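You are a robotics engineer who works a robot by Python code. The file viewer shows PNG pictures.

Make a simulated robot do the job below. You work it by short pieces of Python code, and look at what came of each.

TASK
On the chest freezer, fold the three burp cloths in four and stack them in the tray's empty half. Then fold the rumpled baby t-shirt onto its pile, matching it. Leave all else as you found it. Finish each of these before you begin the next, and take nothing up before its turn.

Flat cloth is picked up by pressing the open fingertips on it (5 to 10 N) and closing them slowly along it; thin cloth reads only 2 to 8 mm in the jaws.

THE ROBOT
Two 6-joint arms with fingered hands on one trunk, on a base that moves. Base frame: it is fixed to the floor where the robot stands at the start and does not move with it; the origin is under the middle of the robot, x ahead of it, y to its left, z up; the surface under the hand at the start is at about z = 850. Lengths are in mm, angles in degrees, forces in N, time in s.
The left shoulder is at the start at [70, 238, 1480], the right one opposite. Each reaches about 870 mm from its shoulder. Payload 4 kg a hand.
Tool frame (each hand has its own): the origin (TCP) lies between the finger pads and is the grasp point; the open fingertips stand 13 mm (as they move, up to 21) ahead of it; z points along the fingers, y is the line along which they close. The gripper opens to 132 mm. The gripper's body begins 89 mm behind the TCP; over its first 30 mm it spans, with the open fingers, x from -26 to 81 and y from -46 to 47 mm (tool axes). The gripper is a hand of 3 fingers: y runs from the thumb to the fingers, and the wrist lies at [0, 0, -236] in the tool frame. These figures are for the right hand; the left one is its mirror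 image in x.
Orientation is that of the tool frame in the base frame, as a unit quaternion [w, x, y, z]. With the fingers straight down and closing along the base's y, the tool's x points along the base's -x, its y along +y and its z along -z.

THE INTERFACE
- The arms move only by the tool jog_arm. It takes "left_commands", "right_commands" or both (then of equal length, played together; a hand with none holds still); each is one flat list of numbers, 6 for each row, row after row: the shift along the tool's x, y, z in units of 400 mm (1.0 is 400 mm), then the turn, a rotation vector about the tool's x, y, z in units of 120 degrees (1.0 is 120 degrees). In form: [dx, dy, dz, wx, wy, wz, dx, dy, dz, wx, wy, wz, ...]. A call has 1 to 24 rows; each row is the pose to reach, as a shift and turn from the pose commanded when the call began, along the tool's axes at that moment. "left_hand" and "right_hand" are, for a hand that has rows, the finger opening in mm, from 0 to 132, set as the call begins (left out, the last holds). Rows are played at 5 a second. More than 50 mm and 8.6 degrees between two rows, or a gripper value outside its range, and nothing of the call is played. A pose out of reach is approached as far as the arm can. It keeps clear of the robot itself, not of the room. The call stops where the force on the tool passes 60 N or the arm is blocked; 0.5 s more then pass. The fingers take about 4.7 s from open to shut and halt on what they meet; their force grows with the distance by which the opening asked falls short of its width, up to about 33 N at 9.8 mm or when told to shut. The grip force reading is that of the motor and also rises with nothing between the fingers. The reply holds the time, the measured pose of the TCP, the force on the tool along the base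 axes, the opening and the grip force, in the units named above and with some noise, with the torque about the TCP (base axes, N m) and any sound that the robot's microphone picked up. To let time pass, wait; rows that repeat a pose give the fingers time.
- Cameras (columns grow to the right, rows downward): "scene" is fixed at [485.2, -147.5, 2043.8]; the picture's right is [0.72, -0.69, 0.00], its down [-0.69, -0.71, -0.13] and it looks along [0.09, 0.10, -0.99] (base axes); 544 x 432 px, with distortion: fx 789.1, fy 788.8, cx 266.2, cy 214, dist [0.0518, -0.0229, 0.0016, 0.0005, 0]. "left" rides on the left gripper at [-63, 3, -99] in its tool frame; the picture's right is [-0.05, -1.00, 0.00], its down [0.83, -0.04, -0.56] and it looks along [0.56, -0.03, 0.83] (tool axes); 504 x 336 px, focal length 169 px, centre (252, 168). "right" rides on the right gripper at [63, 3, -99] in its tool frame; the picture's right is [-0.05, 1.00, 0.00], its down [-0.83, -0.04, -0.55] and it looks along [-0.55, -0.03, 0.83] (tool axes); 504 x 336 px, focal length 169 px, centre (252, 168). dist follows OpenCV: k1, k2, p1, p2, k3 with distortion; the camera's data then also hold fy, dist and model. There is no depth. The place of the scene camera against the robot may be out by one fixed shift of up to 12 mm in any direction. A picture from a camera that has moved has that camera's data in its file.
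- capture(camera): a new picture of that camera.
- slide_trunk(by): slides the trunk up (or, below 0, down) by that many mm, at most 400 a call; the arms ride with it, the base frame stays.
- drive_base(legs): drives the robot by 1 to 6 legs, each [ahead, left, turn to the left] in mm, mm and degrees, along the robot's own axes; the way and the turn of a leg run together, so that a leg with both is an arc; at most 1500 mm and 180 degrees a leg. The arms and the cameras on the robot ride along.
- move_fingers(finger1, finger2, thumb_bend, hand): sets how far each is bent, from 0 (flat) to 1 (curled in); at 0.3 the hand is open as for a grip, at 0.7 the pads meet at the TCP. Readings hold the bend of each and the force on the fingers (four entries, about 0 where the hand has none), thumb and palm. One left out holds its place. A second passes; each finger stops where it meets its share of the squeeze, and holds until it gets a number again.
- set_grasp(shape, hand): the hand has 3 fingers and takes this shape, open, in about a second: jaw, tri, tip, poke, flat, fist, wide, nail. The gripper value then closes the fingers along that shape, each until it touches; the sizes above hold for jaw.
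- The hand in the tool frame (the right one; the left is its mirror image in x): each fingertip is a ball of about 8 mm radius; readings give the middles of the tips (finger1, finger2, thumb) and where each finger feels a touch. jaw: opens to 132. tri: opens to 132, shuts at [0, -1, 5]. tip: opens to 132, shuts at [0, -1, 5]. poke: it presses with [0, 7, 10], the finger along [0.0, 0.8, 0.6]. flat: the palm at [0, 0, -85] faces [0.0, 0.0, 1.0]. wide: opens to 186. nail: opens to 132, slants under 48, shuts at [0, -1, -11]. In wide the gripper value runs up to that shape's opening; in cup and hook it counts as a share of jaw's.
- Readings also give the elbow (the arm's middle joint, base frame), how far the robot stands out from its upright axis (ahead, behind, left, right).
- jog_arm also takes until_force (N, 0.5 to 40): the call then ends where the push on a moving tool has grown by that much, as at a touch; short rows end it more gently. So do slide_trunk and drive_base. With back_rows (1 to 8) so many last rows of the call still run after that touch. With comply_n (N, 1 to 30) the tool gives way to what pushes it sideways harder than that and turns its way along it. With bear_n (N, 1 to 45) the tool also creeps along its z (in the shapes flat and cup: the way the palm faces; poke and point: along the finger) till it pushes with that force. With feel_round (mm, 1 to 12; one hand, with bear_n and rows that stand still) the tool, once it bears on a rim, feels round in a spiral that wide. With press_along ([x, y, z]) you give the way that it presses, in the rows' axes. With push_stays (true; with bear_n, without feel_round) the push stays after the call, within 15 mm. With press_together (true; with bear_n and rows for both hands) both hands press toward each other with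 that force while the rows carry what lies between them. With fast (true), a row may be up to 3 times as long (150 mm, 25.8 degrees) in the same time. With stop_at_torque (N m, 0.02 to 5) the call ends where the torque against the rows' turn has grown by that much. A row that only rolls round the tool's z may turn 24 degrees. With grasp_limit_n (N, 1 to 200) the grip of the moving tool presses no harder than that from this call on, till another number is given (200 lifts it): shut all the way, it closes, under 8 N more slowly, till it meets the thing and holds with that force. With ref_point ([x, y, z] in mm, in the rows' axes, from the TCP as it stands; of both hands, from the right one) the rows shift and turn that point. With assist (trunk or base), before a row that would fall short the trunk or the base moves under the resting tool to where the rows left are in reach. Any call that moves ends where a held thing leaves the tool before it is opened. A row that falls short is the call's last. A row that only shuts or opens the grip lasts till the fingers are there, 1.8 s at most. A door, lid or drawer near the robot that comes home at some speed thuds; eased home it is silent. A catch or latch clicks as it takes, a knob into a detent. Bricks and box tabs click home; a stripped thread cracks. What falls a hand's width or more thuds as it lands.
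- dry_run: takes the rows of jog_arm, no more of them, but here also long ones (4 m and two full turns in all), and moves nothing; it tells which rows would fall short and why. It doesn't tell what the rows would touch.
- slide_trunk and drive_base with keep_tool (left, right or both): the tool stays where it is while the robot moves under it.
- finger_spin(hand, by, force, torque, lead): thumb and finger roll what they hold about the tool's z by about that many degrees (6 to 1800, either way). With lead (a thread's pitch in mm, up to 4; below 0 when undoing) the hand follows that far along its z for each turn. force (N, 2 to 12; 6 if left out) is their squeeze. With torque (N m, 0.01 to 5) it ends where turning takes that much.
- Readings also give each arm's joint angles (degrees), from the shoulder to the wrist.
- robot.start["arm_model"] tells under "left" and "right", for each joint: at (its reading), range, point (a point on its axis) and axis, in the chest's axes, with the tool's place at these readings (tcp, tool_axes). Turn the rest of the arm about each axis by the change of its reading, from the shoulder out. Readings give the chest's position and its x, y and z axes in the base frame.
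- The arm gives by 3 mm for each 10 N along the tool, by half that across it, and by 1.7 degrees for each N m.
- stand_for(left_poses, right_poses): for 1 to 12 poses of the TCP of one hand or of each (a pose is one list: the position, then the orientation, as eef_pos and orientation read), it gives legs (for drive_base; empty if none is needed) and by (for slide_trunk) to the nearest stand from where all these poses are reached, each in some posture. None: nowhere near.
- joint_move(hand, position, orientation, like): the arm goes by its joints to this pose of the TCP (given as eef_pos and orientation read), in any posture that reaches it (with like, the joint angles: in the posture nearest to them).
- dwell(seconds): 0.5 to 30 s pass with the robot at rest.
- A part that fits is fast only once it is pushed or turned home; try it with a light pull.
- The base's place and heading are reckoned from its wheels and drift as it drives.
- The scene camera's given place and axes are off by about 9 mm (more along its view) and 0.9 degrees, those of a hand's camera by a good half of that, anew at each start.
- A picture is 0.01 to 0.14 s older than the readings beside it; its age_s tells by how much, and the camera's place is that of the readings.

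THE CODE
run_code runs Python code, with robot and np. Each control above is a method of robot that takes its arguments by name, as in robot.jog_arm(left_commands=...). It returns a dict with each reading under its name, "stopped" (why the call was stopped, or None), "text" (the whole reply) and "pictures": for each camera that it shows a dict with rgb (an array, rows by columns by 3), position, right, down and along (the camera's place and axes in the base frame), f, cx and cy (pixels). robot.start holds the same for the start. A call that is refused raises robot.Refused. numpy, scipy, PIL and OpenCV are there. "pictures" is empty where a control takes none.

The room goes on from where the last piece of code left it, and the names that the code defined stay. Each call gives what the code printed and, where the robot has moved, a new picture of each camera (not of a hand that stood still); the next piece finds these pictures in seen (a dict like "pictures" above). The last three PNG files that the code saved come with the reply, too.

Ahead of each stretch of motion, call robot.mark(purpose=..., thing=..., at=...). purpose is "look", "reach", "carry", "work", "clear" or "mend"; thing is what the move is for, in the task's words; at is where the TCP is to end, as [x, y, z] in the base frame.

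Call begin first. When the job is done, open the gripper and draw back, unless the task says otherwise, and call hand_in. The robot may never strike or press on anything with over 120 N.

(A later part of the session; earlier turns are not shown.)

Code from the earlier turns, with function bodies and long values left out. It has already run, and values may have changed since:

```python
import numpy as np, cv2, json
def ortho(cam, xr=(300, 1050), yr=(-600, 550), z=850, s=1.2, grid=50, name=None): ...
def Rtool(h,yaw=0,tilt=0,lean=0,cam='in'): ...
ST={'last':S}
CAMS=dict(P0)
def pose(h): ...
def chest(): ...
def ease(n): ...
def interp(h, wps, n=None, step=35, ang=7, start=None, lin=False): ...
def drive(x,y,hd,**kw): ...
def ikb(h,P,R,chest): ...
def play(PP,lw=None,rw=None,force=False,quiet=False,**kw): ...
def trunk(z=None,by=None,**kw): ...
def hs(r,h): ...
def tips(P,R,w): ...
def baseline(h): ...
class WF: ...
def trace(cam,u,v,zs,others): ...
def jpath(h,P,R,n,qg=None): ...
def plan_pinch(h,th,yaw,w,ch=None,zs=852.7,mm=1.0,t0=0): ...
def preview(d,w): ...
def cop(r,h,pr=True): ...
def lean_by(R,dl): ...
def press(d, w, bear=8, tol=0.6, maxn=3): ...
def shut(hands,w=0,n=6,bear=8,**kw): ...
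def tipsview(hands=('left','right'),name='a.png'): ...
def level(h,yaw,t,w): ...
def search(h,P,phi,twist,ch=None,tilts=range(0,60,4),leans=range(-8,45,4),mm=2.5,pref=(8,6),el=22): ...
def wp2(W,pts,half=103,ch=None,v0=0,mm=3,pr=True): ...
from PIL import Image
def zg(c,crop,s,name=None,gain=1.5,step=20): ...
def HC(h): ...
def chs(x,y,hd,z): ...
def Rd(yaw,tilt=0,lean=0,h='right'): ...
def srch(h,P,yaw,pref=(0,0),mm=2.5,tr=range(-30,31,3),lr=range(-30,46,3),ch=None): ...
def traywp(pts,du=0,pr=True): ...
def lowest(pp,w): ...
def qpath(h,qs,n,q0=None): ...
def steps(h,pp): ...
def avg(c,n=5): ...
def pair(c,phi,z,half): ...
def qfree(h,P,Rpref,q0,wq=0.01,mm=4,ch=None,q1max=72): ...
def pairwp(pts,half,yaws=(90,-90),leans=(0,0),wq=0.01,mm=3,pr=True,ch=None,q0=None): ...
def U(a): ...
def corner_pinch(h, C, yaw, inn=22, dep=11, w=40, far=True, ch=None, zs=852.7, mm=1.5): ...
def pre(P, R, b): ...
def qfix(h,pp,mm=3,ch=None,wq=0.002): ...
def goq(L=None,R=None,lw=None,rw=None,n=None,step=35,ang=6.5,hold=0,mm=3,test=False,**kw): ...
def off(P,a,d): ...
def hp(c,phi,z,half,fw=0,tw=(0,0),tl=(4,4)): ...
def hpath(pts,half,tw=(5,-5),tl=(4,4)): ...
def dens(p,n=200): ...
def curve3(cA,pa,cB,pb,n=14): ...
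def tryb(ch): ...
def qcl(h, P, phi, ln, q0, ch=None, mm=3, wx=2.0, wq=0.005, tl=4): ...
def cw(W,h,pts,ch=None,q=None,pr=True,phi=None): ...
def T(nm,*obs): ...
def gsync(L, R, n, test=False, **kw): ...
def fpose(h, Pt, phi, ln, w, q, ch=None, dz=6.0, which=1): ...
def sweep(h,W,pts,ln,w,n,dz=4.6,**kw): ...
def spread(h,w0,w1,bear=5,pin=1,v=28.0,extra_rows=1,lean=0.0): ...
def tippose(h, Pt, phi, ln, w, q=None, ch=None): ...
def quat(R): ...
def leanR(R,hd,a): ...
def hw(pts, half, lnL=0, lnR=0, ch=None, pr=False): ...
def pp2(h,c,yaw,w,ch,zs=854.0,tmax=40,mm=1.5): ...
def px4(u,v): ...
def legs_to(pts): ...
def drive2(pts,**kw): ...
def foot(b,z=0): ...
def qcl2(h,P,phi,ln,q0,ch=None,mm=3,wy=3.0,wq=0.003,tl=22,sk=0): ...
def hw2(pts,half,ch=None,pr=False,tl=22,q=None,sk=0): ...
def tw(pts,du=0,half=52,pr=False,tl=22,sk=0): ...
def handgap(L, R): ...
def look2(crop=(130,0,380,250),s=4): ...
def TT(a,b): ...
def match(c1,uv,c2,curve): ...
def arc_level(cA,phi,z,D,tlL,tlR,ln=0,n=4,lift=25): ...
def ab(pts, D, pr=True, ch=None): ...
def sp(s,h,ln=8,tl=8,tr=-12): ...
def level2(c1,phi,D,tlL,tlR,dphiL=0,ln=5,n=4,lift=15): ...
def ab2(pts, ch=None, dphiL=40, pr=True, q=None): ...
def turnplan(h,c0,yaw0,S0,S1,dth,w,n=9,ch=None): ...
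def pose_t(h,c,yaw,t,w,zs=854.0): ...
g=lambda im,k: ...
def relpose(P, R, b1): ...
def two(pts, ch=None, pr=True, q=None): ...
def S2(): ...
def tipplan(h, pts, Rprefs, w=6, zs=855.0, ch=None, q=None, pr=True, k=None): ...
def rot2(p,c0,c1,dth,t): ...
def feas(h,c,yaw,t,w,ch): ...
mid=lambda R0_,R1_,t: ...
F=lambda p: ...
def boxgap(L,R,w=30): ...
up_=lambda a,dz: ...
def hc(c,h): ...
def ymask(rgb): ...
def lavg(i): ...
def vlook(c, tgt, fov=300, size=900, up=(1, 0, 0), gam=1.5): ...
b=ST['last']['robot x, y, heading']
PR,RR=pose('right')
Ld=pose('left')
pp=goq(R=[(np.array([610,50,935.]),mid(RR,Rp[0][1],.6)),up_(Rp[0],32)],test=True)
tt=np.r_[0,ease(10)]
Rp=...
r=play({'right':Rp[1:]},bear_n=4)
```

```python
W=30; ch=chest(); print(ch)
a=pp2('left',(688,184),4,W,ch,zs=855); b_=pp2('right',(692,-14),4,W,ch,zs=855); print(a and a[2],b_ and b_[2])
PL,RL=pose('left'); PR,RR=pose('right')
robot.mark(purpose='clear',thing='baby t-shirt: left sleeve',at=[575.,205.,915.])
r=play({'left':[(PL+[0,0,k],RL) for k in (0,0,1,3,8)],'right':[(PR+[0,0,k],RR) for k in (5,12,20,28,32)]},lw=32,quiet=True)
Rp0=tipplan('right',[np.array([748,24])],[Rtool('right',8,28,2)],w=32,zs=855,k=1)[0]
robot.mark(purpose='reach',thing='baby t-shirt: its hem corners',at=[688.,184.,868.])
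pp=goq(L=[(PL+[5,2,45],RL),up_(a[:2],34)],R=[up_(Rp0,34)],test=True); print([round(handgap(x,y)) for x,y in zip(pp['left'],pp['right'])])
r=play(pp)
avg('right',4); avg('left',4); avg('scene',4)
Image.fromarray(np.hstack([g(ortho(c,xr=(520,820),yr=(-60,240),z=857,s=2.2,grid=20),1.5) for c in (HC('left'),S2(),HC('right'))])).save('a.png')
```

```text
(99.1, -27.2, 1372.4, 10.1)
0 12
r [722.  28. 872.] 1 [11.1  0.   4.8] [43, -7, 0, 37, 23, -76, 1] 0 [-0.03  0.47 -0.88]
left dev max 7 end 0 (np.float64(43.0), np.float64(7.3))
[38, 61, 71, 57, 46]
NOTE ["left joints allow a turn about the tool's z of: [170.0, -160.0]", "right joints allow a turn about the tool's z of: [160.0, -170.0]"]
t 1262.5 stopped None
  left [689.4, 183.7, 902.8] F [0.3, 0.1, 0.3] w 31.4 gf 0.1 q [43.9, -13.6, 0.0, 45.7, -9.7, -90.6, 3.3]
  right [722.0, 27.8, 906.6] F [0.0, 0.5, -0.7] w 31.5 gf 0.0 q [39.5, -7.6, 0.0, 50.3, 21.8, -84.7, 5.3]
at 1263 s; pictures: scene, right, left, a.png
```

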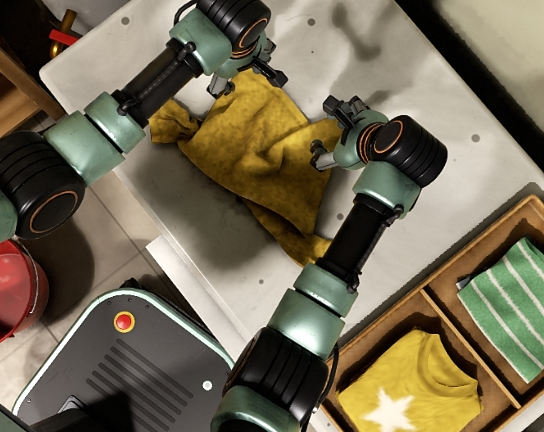

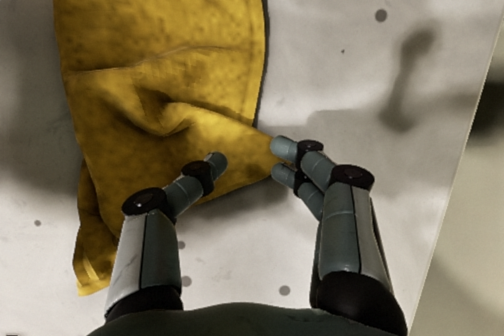

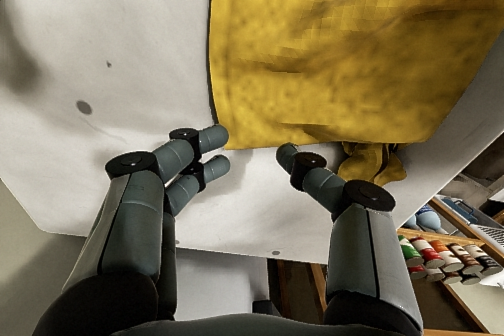

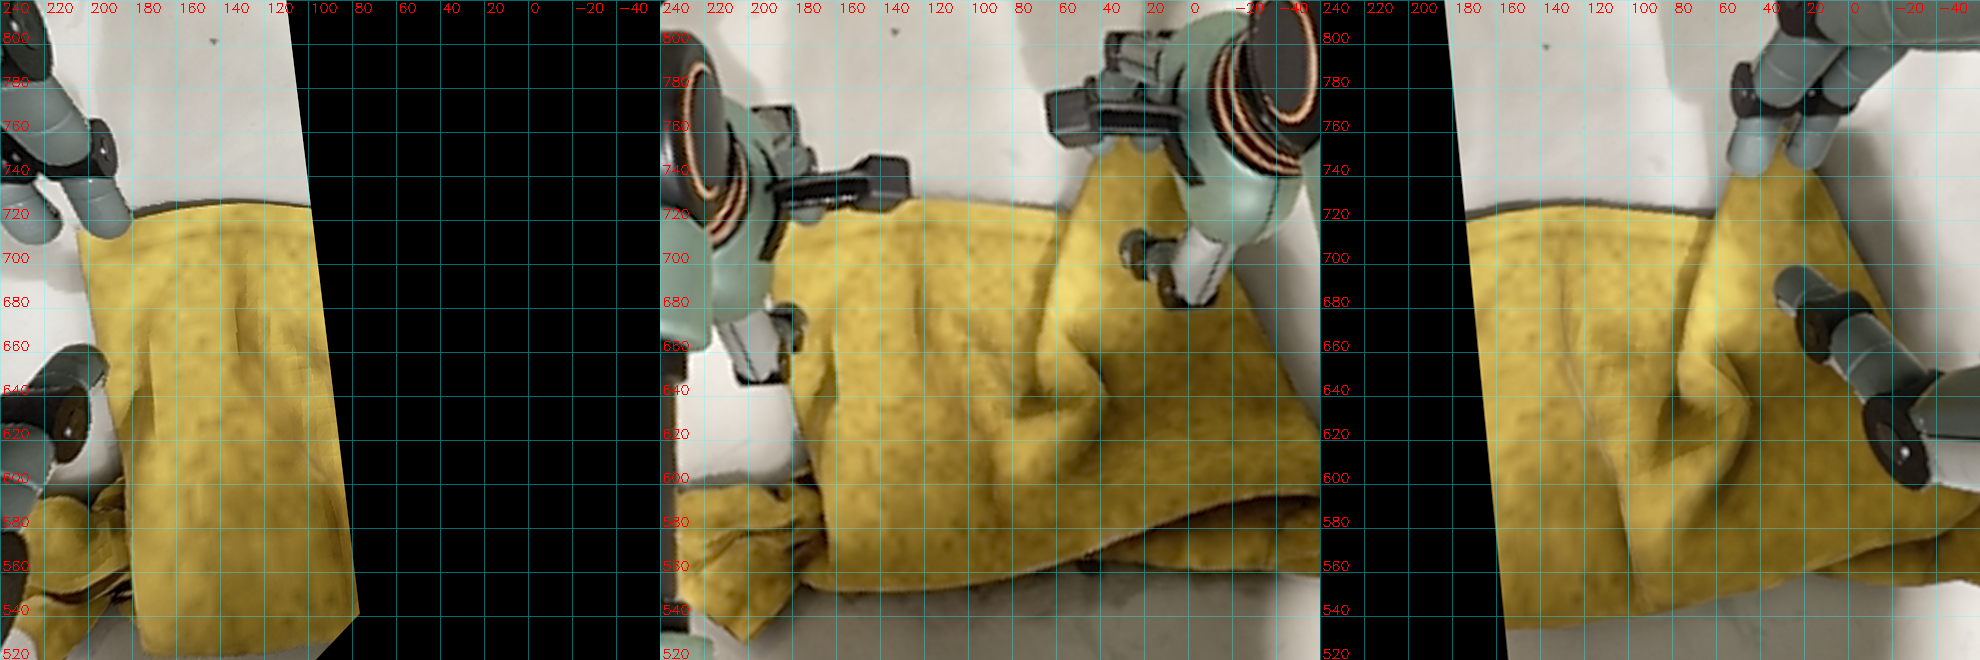

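```python
W=31; ch=chest()
A=pp2('left',(686,180),8,W,ch,zs=855)[:2]; B=pp2('right',(692,-16),2,W,ch,zs=855)[:2]
tB=tips(*B,W)[1]; print(tB)
tt=np.r_[0,ease(9)]
Rp=tipplan('right',[np.array([751,27])+t*(tB[:2]-[751,27]) for t in tt],[Rtool('right',8-6*t,28-14*t,0) for t in tt],w=W,zs=855,pr=False,k=1)
print([(tips(p,r_,W)[:,2]-863).round().tolist() for p,r_ in Rp[::3]])
r=goq([up_(A,10)],[up_(Rp[0],10)],n=3,quiet=True); baseline('left'); baseline('right')
r=play({'left':interp('left',[up_(A,1)],2)+[up_(A,1)]*3,'right':interp('right',[Rp[0]],2)+[Rp[0]]*3},quiet=True,bear_n=4.5); hs(r,'left'); hs(r,'right')
robot.mark(purpose='work',thing='baby t-shirt: open the pleat in its hem',at=[float(x) for x in Rp[-1][0]])
r=play({'left':[pose('left')]*9,'right':Rp[1:]},bear_n=4.5); hs(r,'left'); hs(r,'right')
avg('right',4); avg('left',4); avg('scene',4)
Image.fromarray(np.hstack([g(ortho(c,xr=(520,820),yr=(-80,220),z=857,s=2.2,grid=20),1.5) for c in (HC('left'),S2(),HC('right'))])).save('a.png')
```

```text
[716.46501562 -26.4659977  863.        ]
[[11.0, 0.0, 6.0], [10.0, 0.0, 6.0], [7.0, 0.0, 5.0], [6.0, 0.0, 4.0]]
left [686.6, 180.7, 866.1] F [0.1, 0.5, 4.6] w 31.4 gf 0.0 ff [0.1, 0.0, 0.1, 0.0, 0.0, 0.0] tips [[-12.1, 23.9, 5.3], [12.0, 23.2, 5.3], [-0.4, -25.5, 4.2]] touch None
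right [727.2, 34.5, 871.4] F [0.2, 0.0, 6.6] w 31.4 gf 0.1 ff [0.0, 0.1, 0.0, 0.0, 0.0, 0.1] tips [[11.8, 24.0, 5.2], [-11.8, 22.9, 5.4], [-0.5, -25.6, 4.1]] touch None
NOTE ["left joints allow a turn about the tool's z of: [180.0, -160.0]", "right joints allow a turn about the tool's z of: [160.0, -180.0]"]
t 1268.3 stopped None
  left [686.4, 180.8, 866.3] F [-0.4, -0.2, 4.7] w 31.7 gf 0.0 q [45.6, -13.2, 0.0, 35.8, -9.2, -82.6, 8.9]
  right [691.7, -13.6, 869.9] F [1.4, 2.0, 7.8] w 31.2 gf 0.1 q [32.5, -10.0, 0.0, 58.4, 5.9, -88.2, 12.7]
left [686.4, 180.8, 866.3] F [-0.4, -0.2, 4.7] w 31.7 gf 0.0 ff [0.1, 0.0, 0.0, 0.2, 0.1, 0.0] tips [[-12.1, 23.9, 5.3], [11.7, 24.6, 5.3], [-0.4, -25.5, 4.2]] touch None
right [691.7, -13.6, 869.9] F [1.4, 2.0, 7.8] w 31.2 gf 0.1 ff [0.1, 0.1, 0.1, 0.1, 0.1, 0.0] tips [[11.8, 24.0, 5.2], [-11.8, 22.9, 5.4], [-0.5, -25.6, 4.1]] touch None
at 1268 s; pictures: scene, right, left, a.png
```

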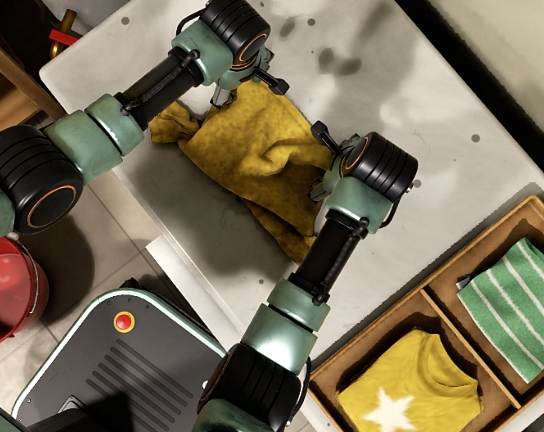

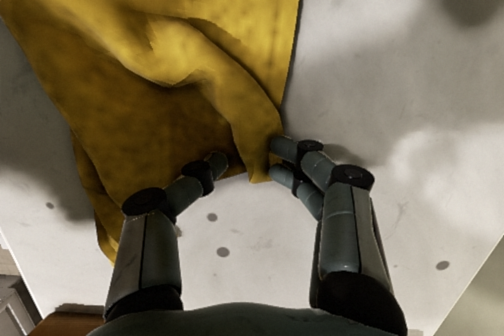

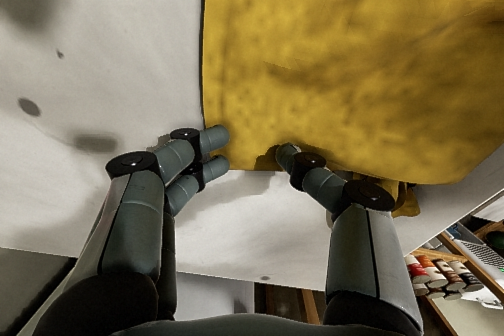

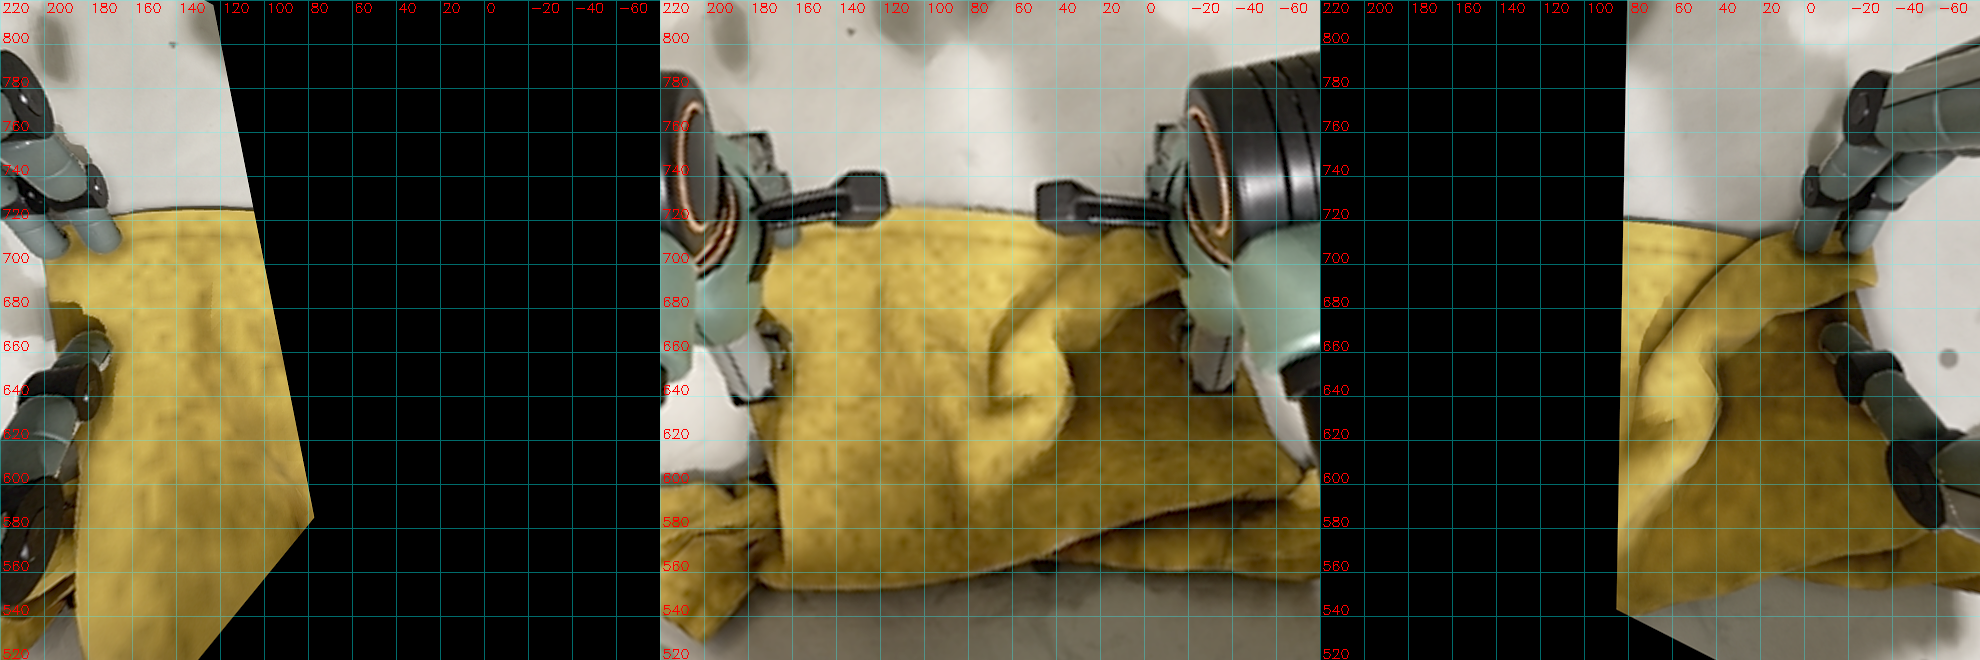

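```python
robot.mark(purpose='work',thing='baby t-shirt: pinch its hem corners',at=[686.,181.,864.])
PB=B[0].copy(); PB[:2]=pose('right')[0][:2]
r=play({'left':[pose('left')]*5,'right':interp('right',[(PB,B[1])],3)+[(PB,B[1])]*2},quiet=True,bear_n=8,force=True)
cop(r,'left'); cop(r,'right')
r=shut(['left','right'],0,8,bear=8,grasp_limit_n=20)
look2((130,40,380,240),4)
```

```text
left cop 7.9 Fz -7.1 z 866.0 lean -0.1 w 31.5 ff [0.1, 0.1, 0.0, 0.0, 0.0, 0.1]
   right cop 31.5 Fz -8.2 z 868.3 lean 1.8 w 31.7 ff [0.0, 0.0, 0.0, 0.0, 0.0, 0.1]
[] 1273.5
left [686.5, 180.4, 865.4] F [-0.6, -0.7, 8.7] w 0.0 gf 19.5 ff [0.0, 0.0, 0.0, 0.1, 0.1, 0.0] tips [[-11.8, 5.4, 4.8], [12.2, 5.4, 3.7], [-0.3, -8.0, 4.0]] touch None
right [690.9, -14.2, 868.1] F [1.6, 0.8, 7.0] w 0.0 gf 19.9 ff [0.1, 0.1, 0.0, 0.1, 0.0, 0.0] tips [[12.7, 7.8, 6.6], [-12.2, 10.1, 4.5], [-0.5, -8.0, 5.0]] touch None
at 1274 s; pictures: scene, right, left, a.png
```

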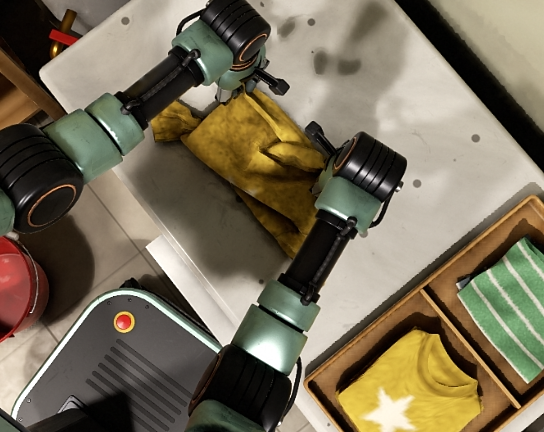

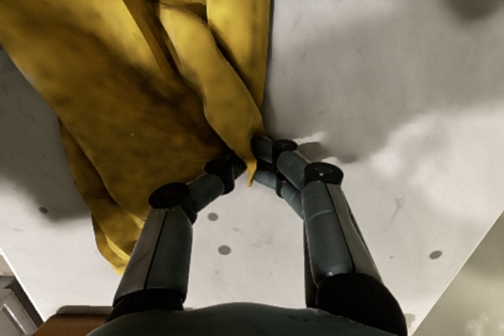

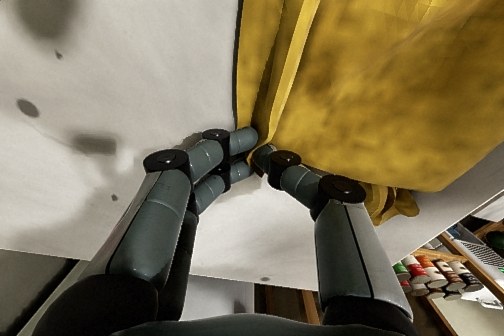

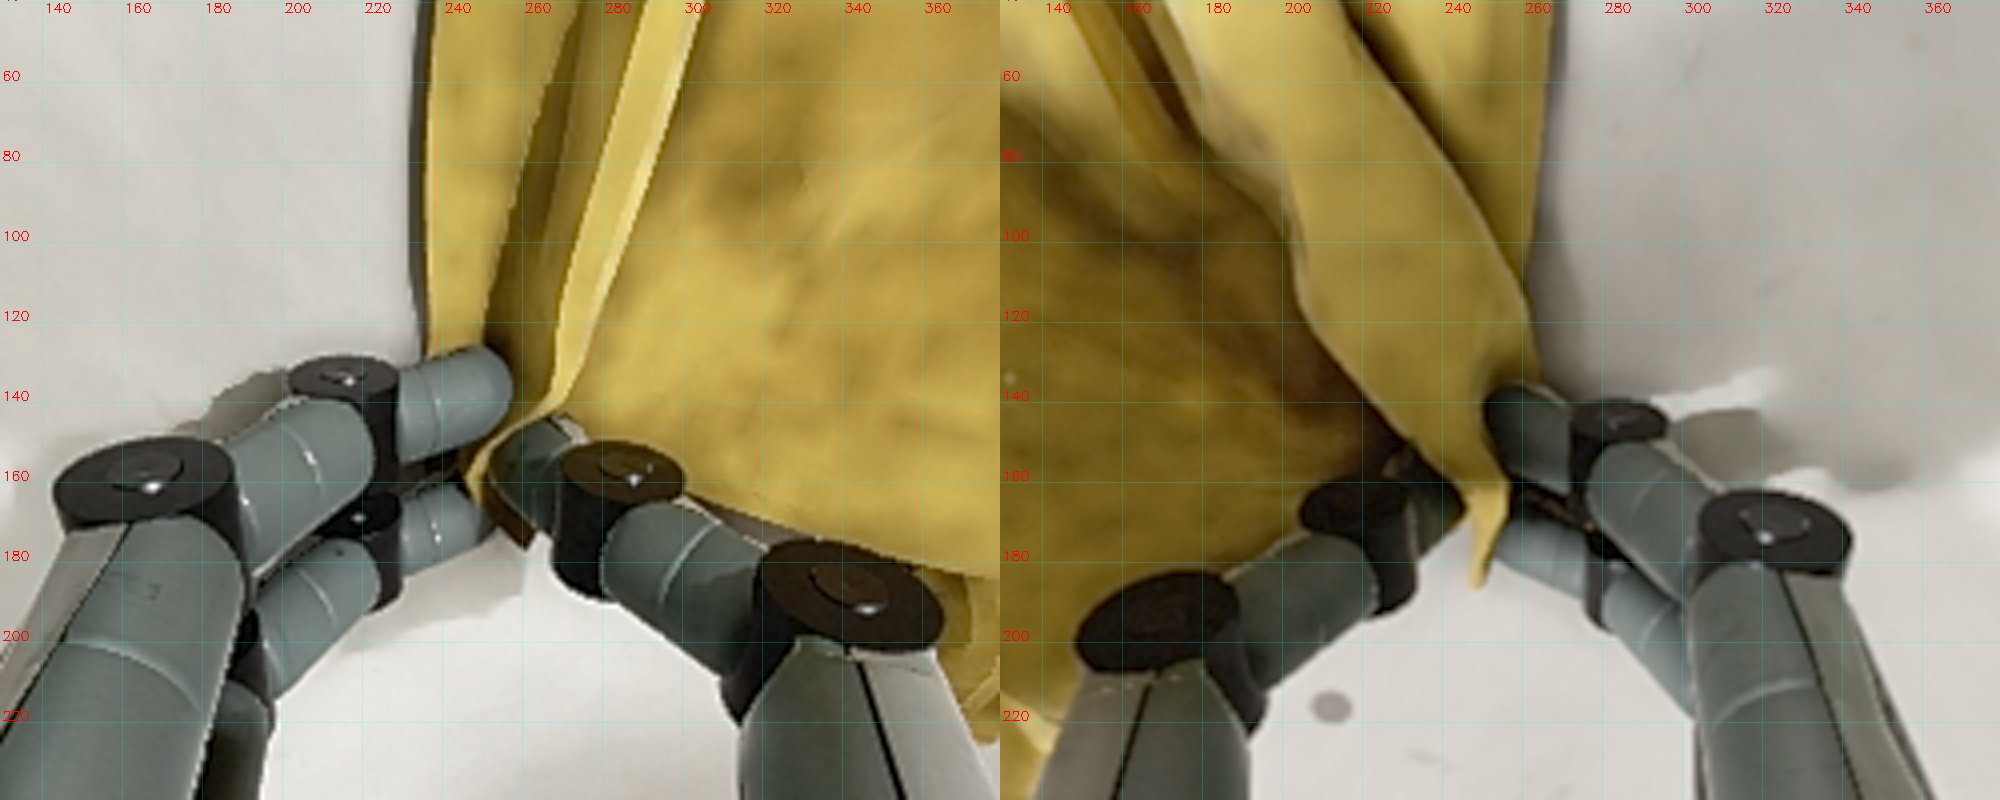

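```python
robot.mark(purpose='carry',thing='baby t-shirt: lift it by the hem',at=[680.,70.,1250.])
PL,RL=pose('left'); PR,RR=pose('right'); print(np.linalg.norm(PL-PR))
L,R=two([((686,82),1,885,194,3,4,14),((668,76),2,960,196,10,12,16),((665,72),3,1060,197,24,16,18),((690,70),3,1130,197,42,18,18)],pr=True)
r=gsync(L,R,14); hs(r,'left'); hs(r,'right')
trunk(1490)
look2((100,0,420,300),3)
avg('scene',4); Image.fromarray(zg(CAMS['scene'],(160,0,440,250),6,None,1.3,20)).save('b.png')
```

```text
194.66846174971434
[684. 179. 885.] [40, -12, 0, 48, -5, -86, -1] [ 0.05 -0.07 -1.  ] | [688. -15. 885.] [30, -10, 0, 64, 7, -90, 14] [ 0.02  0.27 -0.96]
[665. 174. 960.] [31, -10, 0, 76, 6, -100, -3] [ 0.15 -0.25 -0.96] | [671. -22. 960.] [25, -8, 0, 85, 14, -101, 14] [ 0.07  0.38 -0.92]
[ 660.  170. 1060.] [27, -9, 0, 98, 15, -105, -2] [ 0.36 -0.35 -0.87] | [ 670.  -26. 1060.] [22, -8, 0, 105, 19, -105, 13] [ 0.27  0.47 -0.84]
[ 685.  168. 1130.] [26, -9, 0, 107, 19, -96, -6] [ 0.6  -0.39 -0.7 ] | [ 695.  -28. 1130.] [21, -7, 0, 114, 19, -97, 6] [ 0.51  0.51 -0.69]
dist [194, 194, 194, 195, 196, 196, 197, 197, 197, 197, 197, 197, 197, 197] (np.float64(24.5), np.float64(5.3)) (np.float64(24.4), np.float64(5.0)) low 864 862
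NOTE ["left joints allow a turn about the tool's z of: [160.0, -170.0]", "right joints allow a turn about the tool's z of: [160.0, -170.0]"]
t 1278.5 stopped None
  left [684.2, 167.9, 1126.1] F [0.5, 0.0, 0.4] w 0.0 gf 20.1 q [24.7, -8.9, 0.0, 108.8, 19.0, -95.8, -6.1]
  right [697.1, -27.3, 1123.9] F [-0.1, 0.7, -0.6] w 0.0 gf 19.7 q [21.2, -8.3, 0.0, 114.6, 17.9, -97.6, 6.1]
left [684.2, 167.9, 1126.1] F [0.5, 0.0, 0.4] w 0.0 gf 20.1 ff [0.0, 0.1, 0.0, 0.0, 0.1, 0.1] tips [[-11.8, 5.4, 4.8], [11.8, 4.8, 5.4], [-0.3, -8.0, 4.0]] touch None
right [697.1, -27.3, 1123.9] F [-0.1, 0.7, -0.6] w 0.0 gf 19.7 ff [0.1, 0.0, 0.1, 0.1, 0.1, 0.1] tips [[12.7, 7.8, 6.6], [-12.2, 11.1, 4.5], [-0.3, -7.8, 4.8]] touch None
chest [100.8, -27.1, 1489.9] None
at 1282 s; pictures: scene, right, left, a.png, b.png
```

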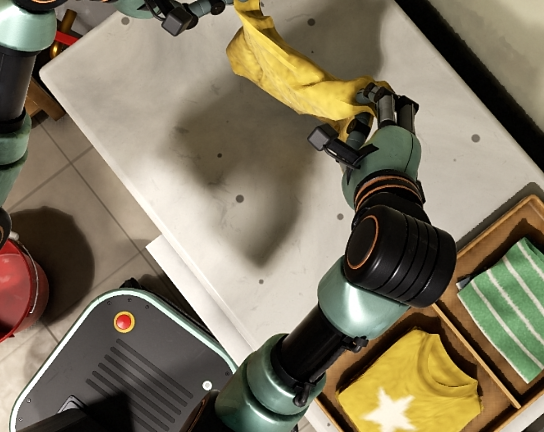

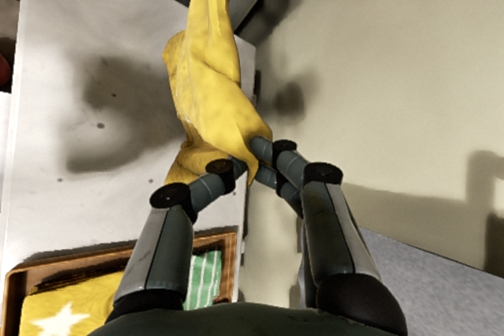

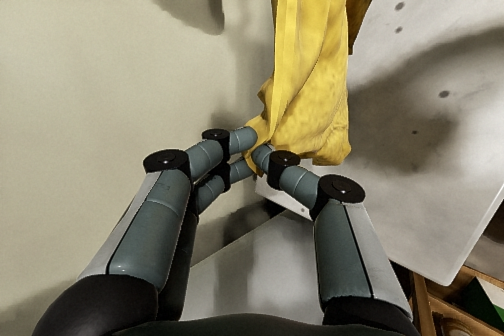

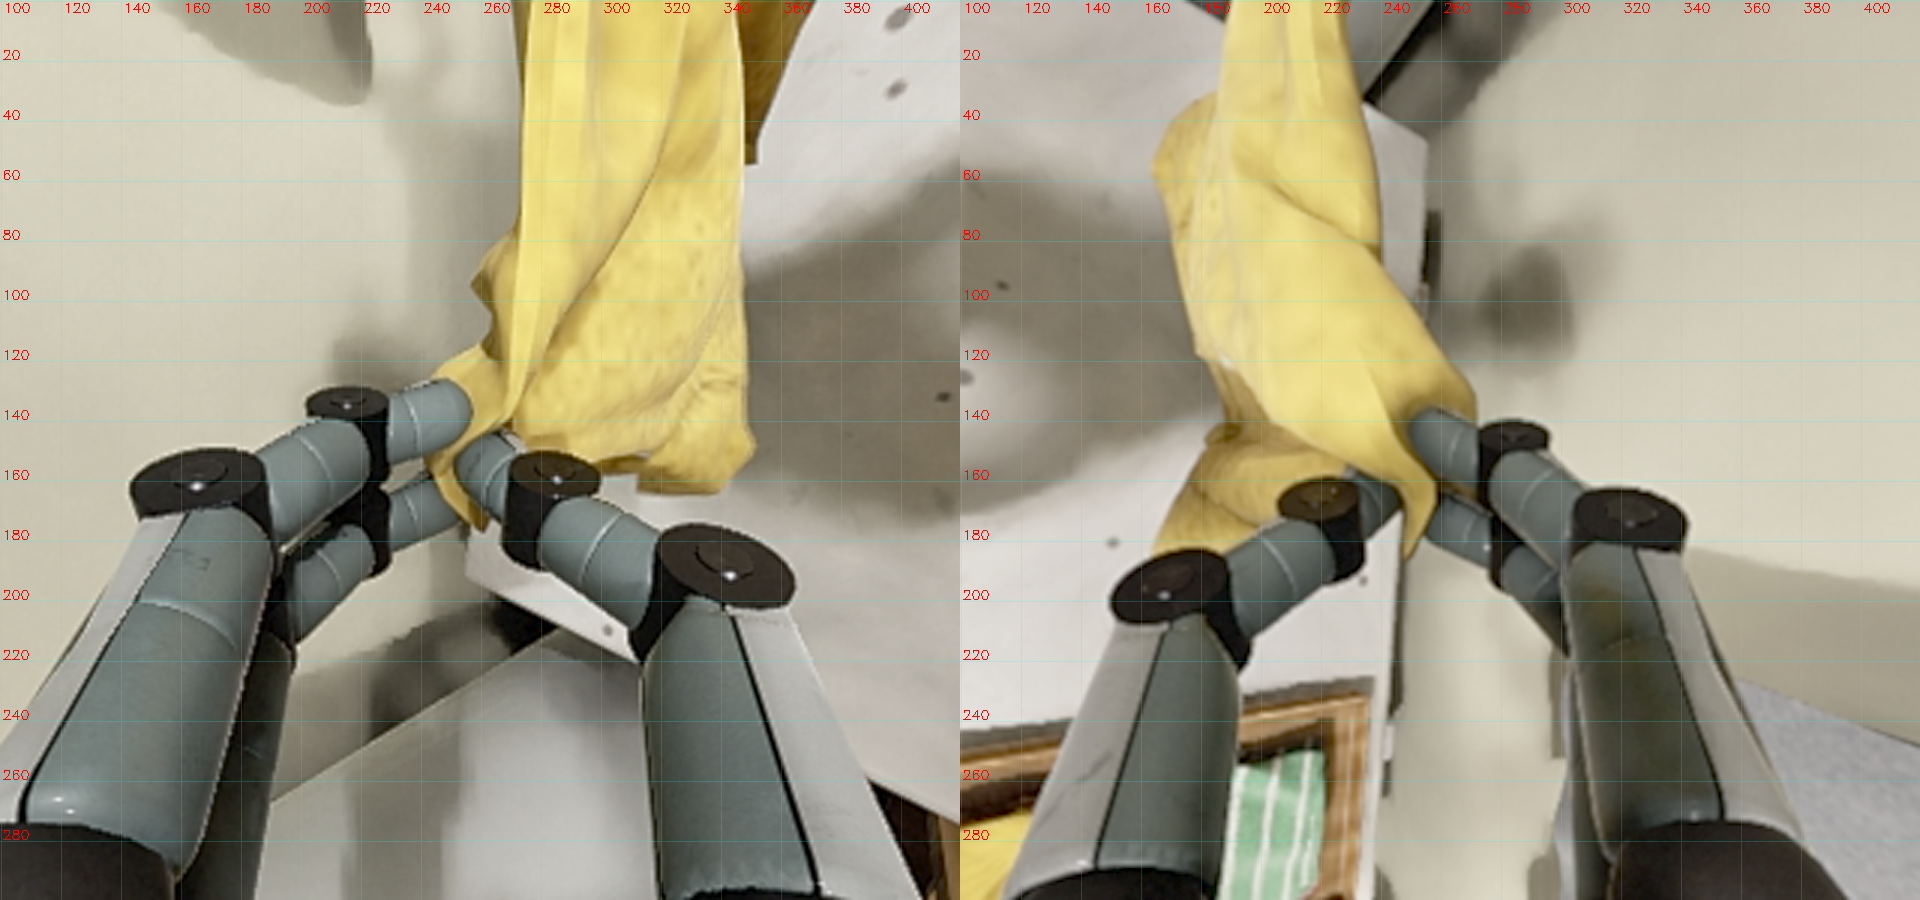

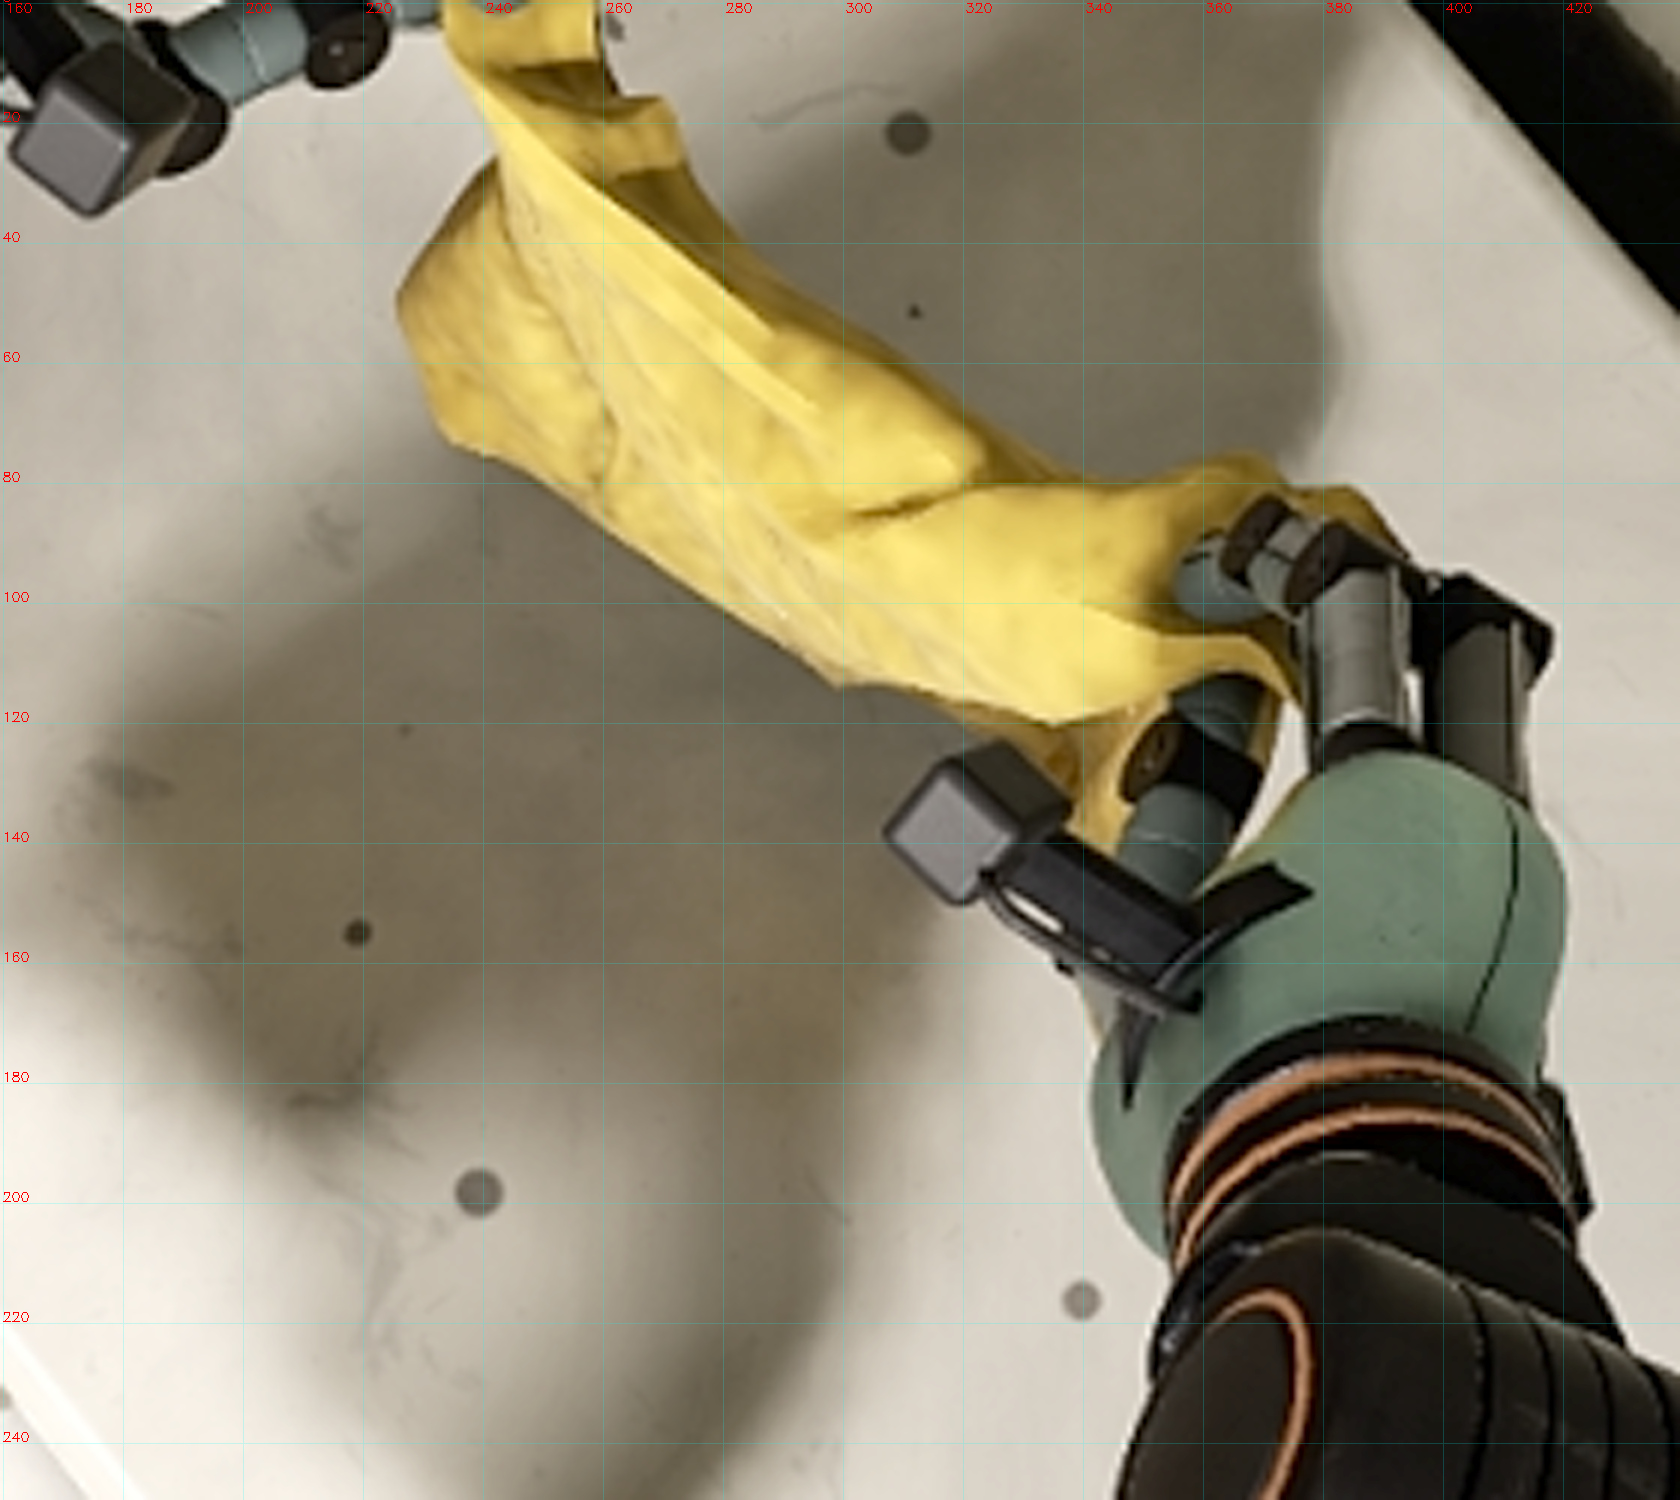

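```python
b=ST['last']['robot x, y, heading']; SH=WF((b[0],b[1]),b[2]); ph=b[2]
cp=lambda xr:SH.p(xr,0,0)[:2]
robot.mark(purpose='work',thing='baby t-shirt: lay it face down',at=[float(x) for x in SH.p(440,0,882)])
L,R=two([(cp(710),7,1250,197,48,18,18),(cp(800),ph,1225,197,52,16,16),(cp(805),ph,1185,197,50,16,16)],pr=True)
r=gsync(L,R,10,quiet=True)
look2((100,0,420,300),3); Image.open('a.png').save('b.png')
L,R=two([(cp(770),ph,1150,197,46,16,16),(cp(700),ph,1100,197,38,18,18),(cp(620),ph,1030,197,28,20,20),(cp(530),ph,950,197,16,22,22),(cp(465),ph,895,197,10,22,22),(cp(445),ph,884,197,10,22,22)],pr=True)
r=gsync(L,R,22); hs(r,'left'); hs(r,'right')
avg('scene',4); Image.fromarray(g(ortho(S2(),xr=(480,920),yr=(-180,320),z=857,s=3,grid=20),1.2)).save('a.png')
```

```text
[ 781.  193. 1250.] [34, -10, 0, 90, 11, -78, -7] [ 0.71 -0.31 -0.64] | [ 805.   -2. 1250.] [32, -10, 0, 93, 9, -79, -2] [ 0.67  0.37 -0.64]
[ 865.  208. 1225.] [44, -9, 0, 65, 8, -58, -6] [ 0.76 -0.28 -0.59] | [ 899.   15. 1225.] [44, -9, 0, 65, 8, -58, -6] [ 0.76  0.28 -0.59]
[ 870.  209. 1185.] [45, -8, 0, 58, 10, -54, -6] [ 0.74 -0.28 -0.62] | [ 904.   15. 1185.] [45, -8, 0, 58, 10, -54, -7] [ 0.74  0.28 -0.62]
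dist [196, 196, 197, 197, 197, 197, 197, 197, 197, 197] (np.float64(33.5), np.float64(2.9)) (np.float64(37.8), np.float64(3.9)) low 1166 1166
[ 835.  203. 1150.] [38, -9, 0, 65, 8, -58, -6] [ 0.69 -0.28 -0.67] | [ 870.    9. 1150.] [38, -9, 0, 65, 9, -58, -6] [ 0.69  0.28 -0.67]
[ 766.  191. 1100.] [28, -9, 0, 77, 10, -67, -5] [ 0.59 -0.31 -0.75] | [ 801.   -3. 1100.] [28, -9, 0, 77, 10, -67, -5] [ 0.59  0.31 -0.75]
[ 687.  177. 1030.] [18, -7, 0, 81, 17, -73, -6] [ 0.43 -0.39 -0.82] | [ 722.  -17. 1030.] [18, -7, 0, 82, 16, -73, -6] [ 0.43  0.38 -0.82]
[599. 161. 950.] [9, -7, 0, 82, 17, -76, -5] [ 0.25 -0.4  -0.88] | [633. -33. 950.] [9, -7, 0, 82, 17, -76, -5] [ 0.25  0.39 -0.88]
[535. 150. 895.] [2, -7, 0, 81, 17, -75, -5] [ 0.16 -0.39 -0.91] | [569. -44. 895.] [2, -7, 0, 81, 16, -75, -5] [ 0.16  0.38 -0.91]
[515. 146. 884.] [-1, -7, 0, 83, 17, -73, -6] [ 0.16 -0.39 -0.91] | [550. -48. 884.] [-1, -7, 0, 83, 17, -73, -6] [ 0.16  0.39 -0.91]
dist [197, 197, 197, 197, 197, 197, 197, 197, 197, 197, 197, 197, 197, 197, 197, 197, 197, 197, 197, 197, 197, 197] (np.float64(26.8), np.float64(2.9)) (np.float64(26.8), np.float64(2.9)) low 869 869
NOTE ["left joints allow a turn about the tool's z of: [160.0, -170.0]", "right joints allow a turn about the tool's z of: [170.0, -160.0]"]
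t 1291.8 stopped None
  left [511.6, 146.0, 886.2] F [0.2, 0.0, 0.7] w 0.0 gf 20.0 q [-1.4, -7.1, 0.0, 84.1, 16.3, -74.3, -5.8]
  right [548.4, -48.1, 884.5] F [0.2, 0.8, -0.7] w 0.0 gf 20.0 q [-1.2, -7.2, 0.0, 83.5, 16.0, -73.6, -6.0]
left [511.6, 146.0, 886.2] F [0.2, 0.0, 0.7] w 0.0 gf 20.0 ff [0.0, 0.1, 0.0, 0.0, 0.1, 0.0] tips [[-11.8, 5.4, 4.8], [11.8, 4.8, 5.4], [-0.4, -8.1, 3.2]] touch None
right [548.4, -48.1, 884.5] F [0.2, 0.8, -0.7] w 0.0 gf 20.0 ff [0.0, 0.1, 0.0, 0.0, 0.1, 0.0] tips [[12.5, 7.0, 6.4], [-11.6, 8.8, 4.2], [-0.3, -7.8, 4.8]] touch None
at 1292 s; pictures: scene, right, left, b.png, a.png
```

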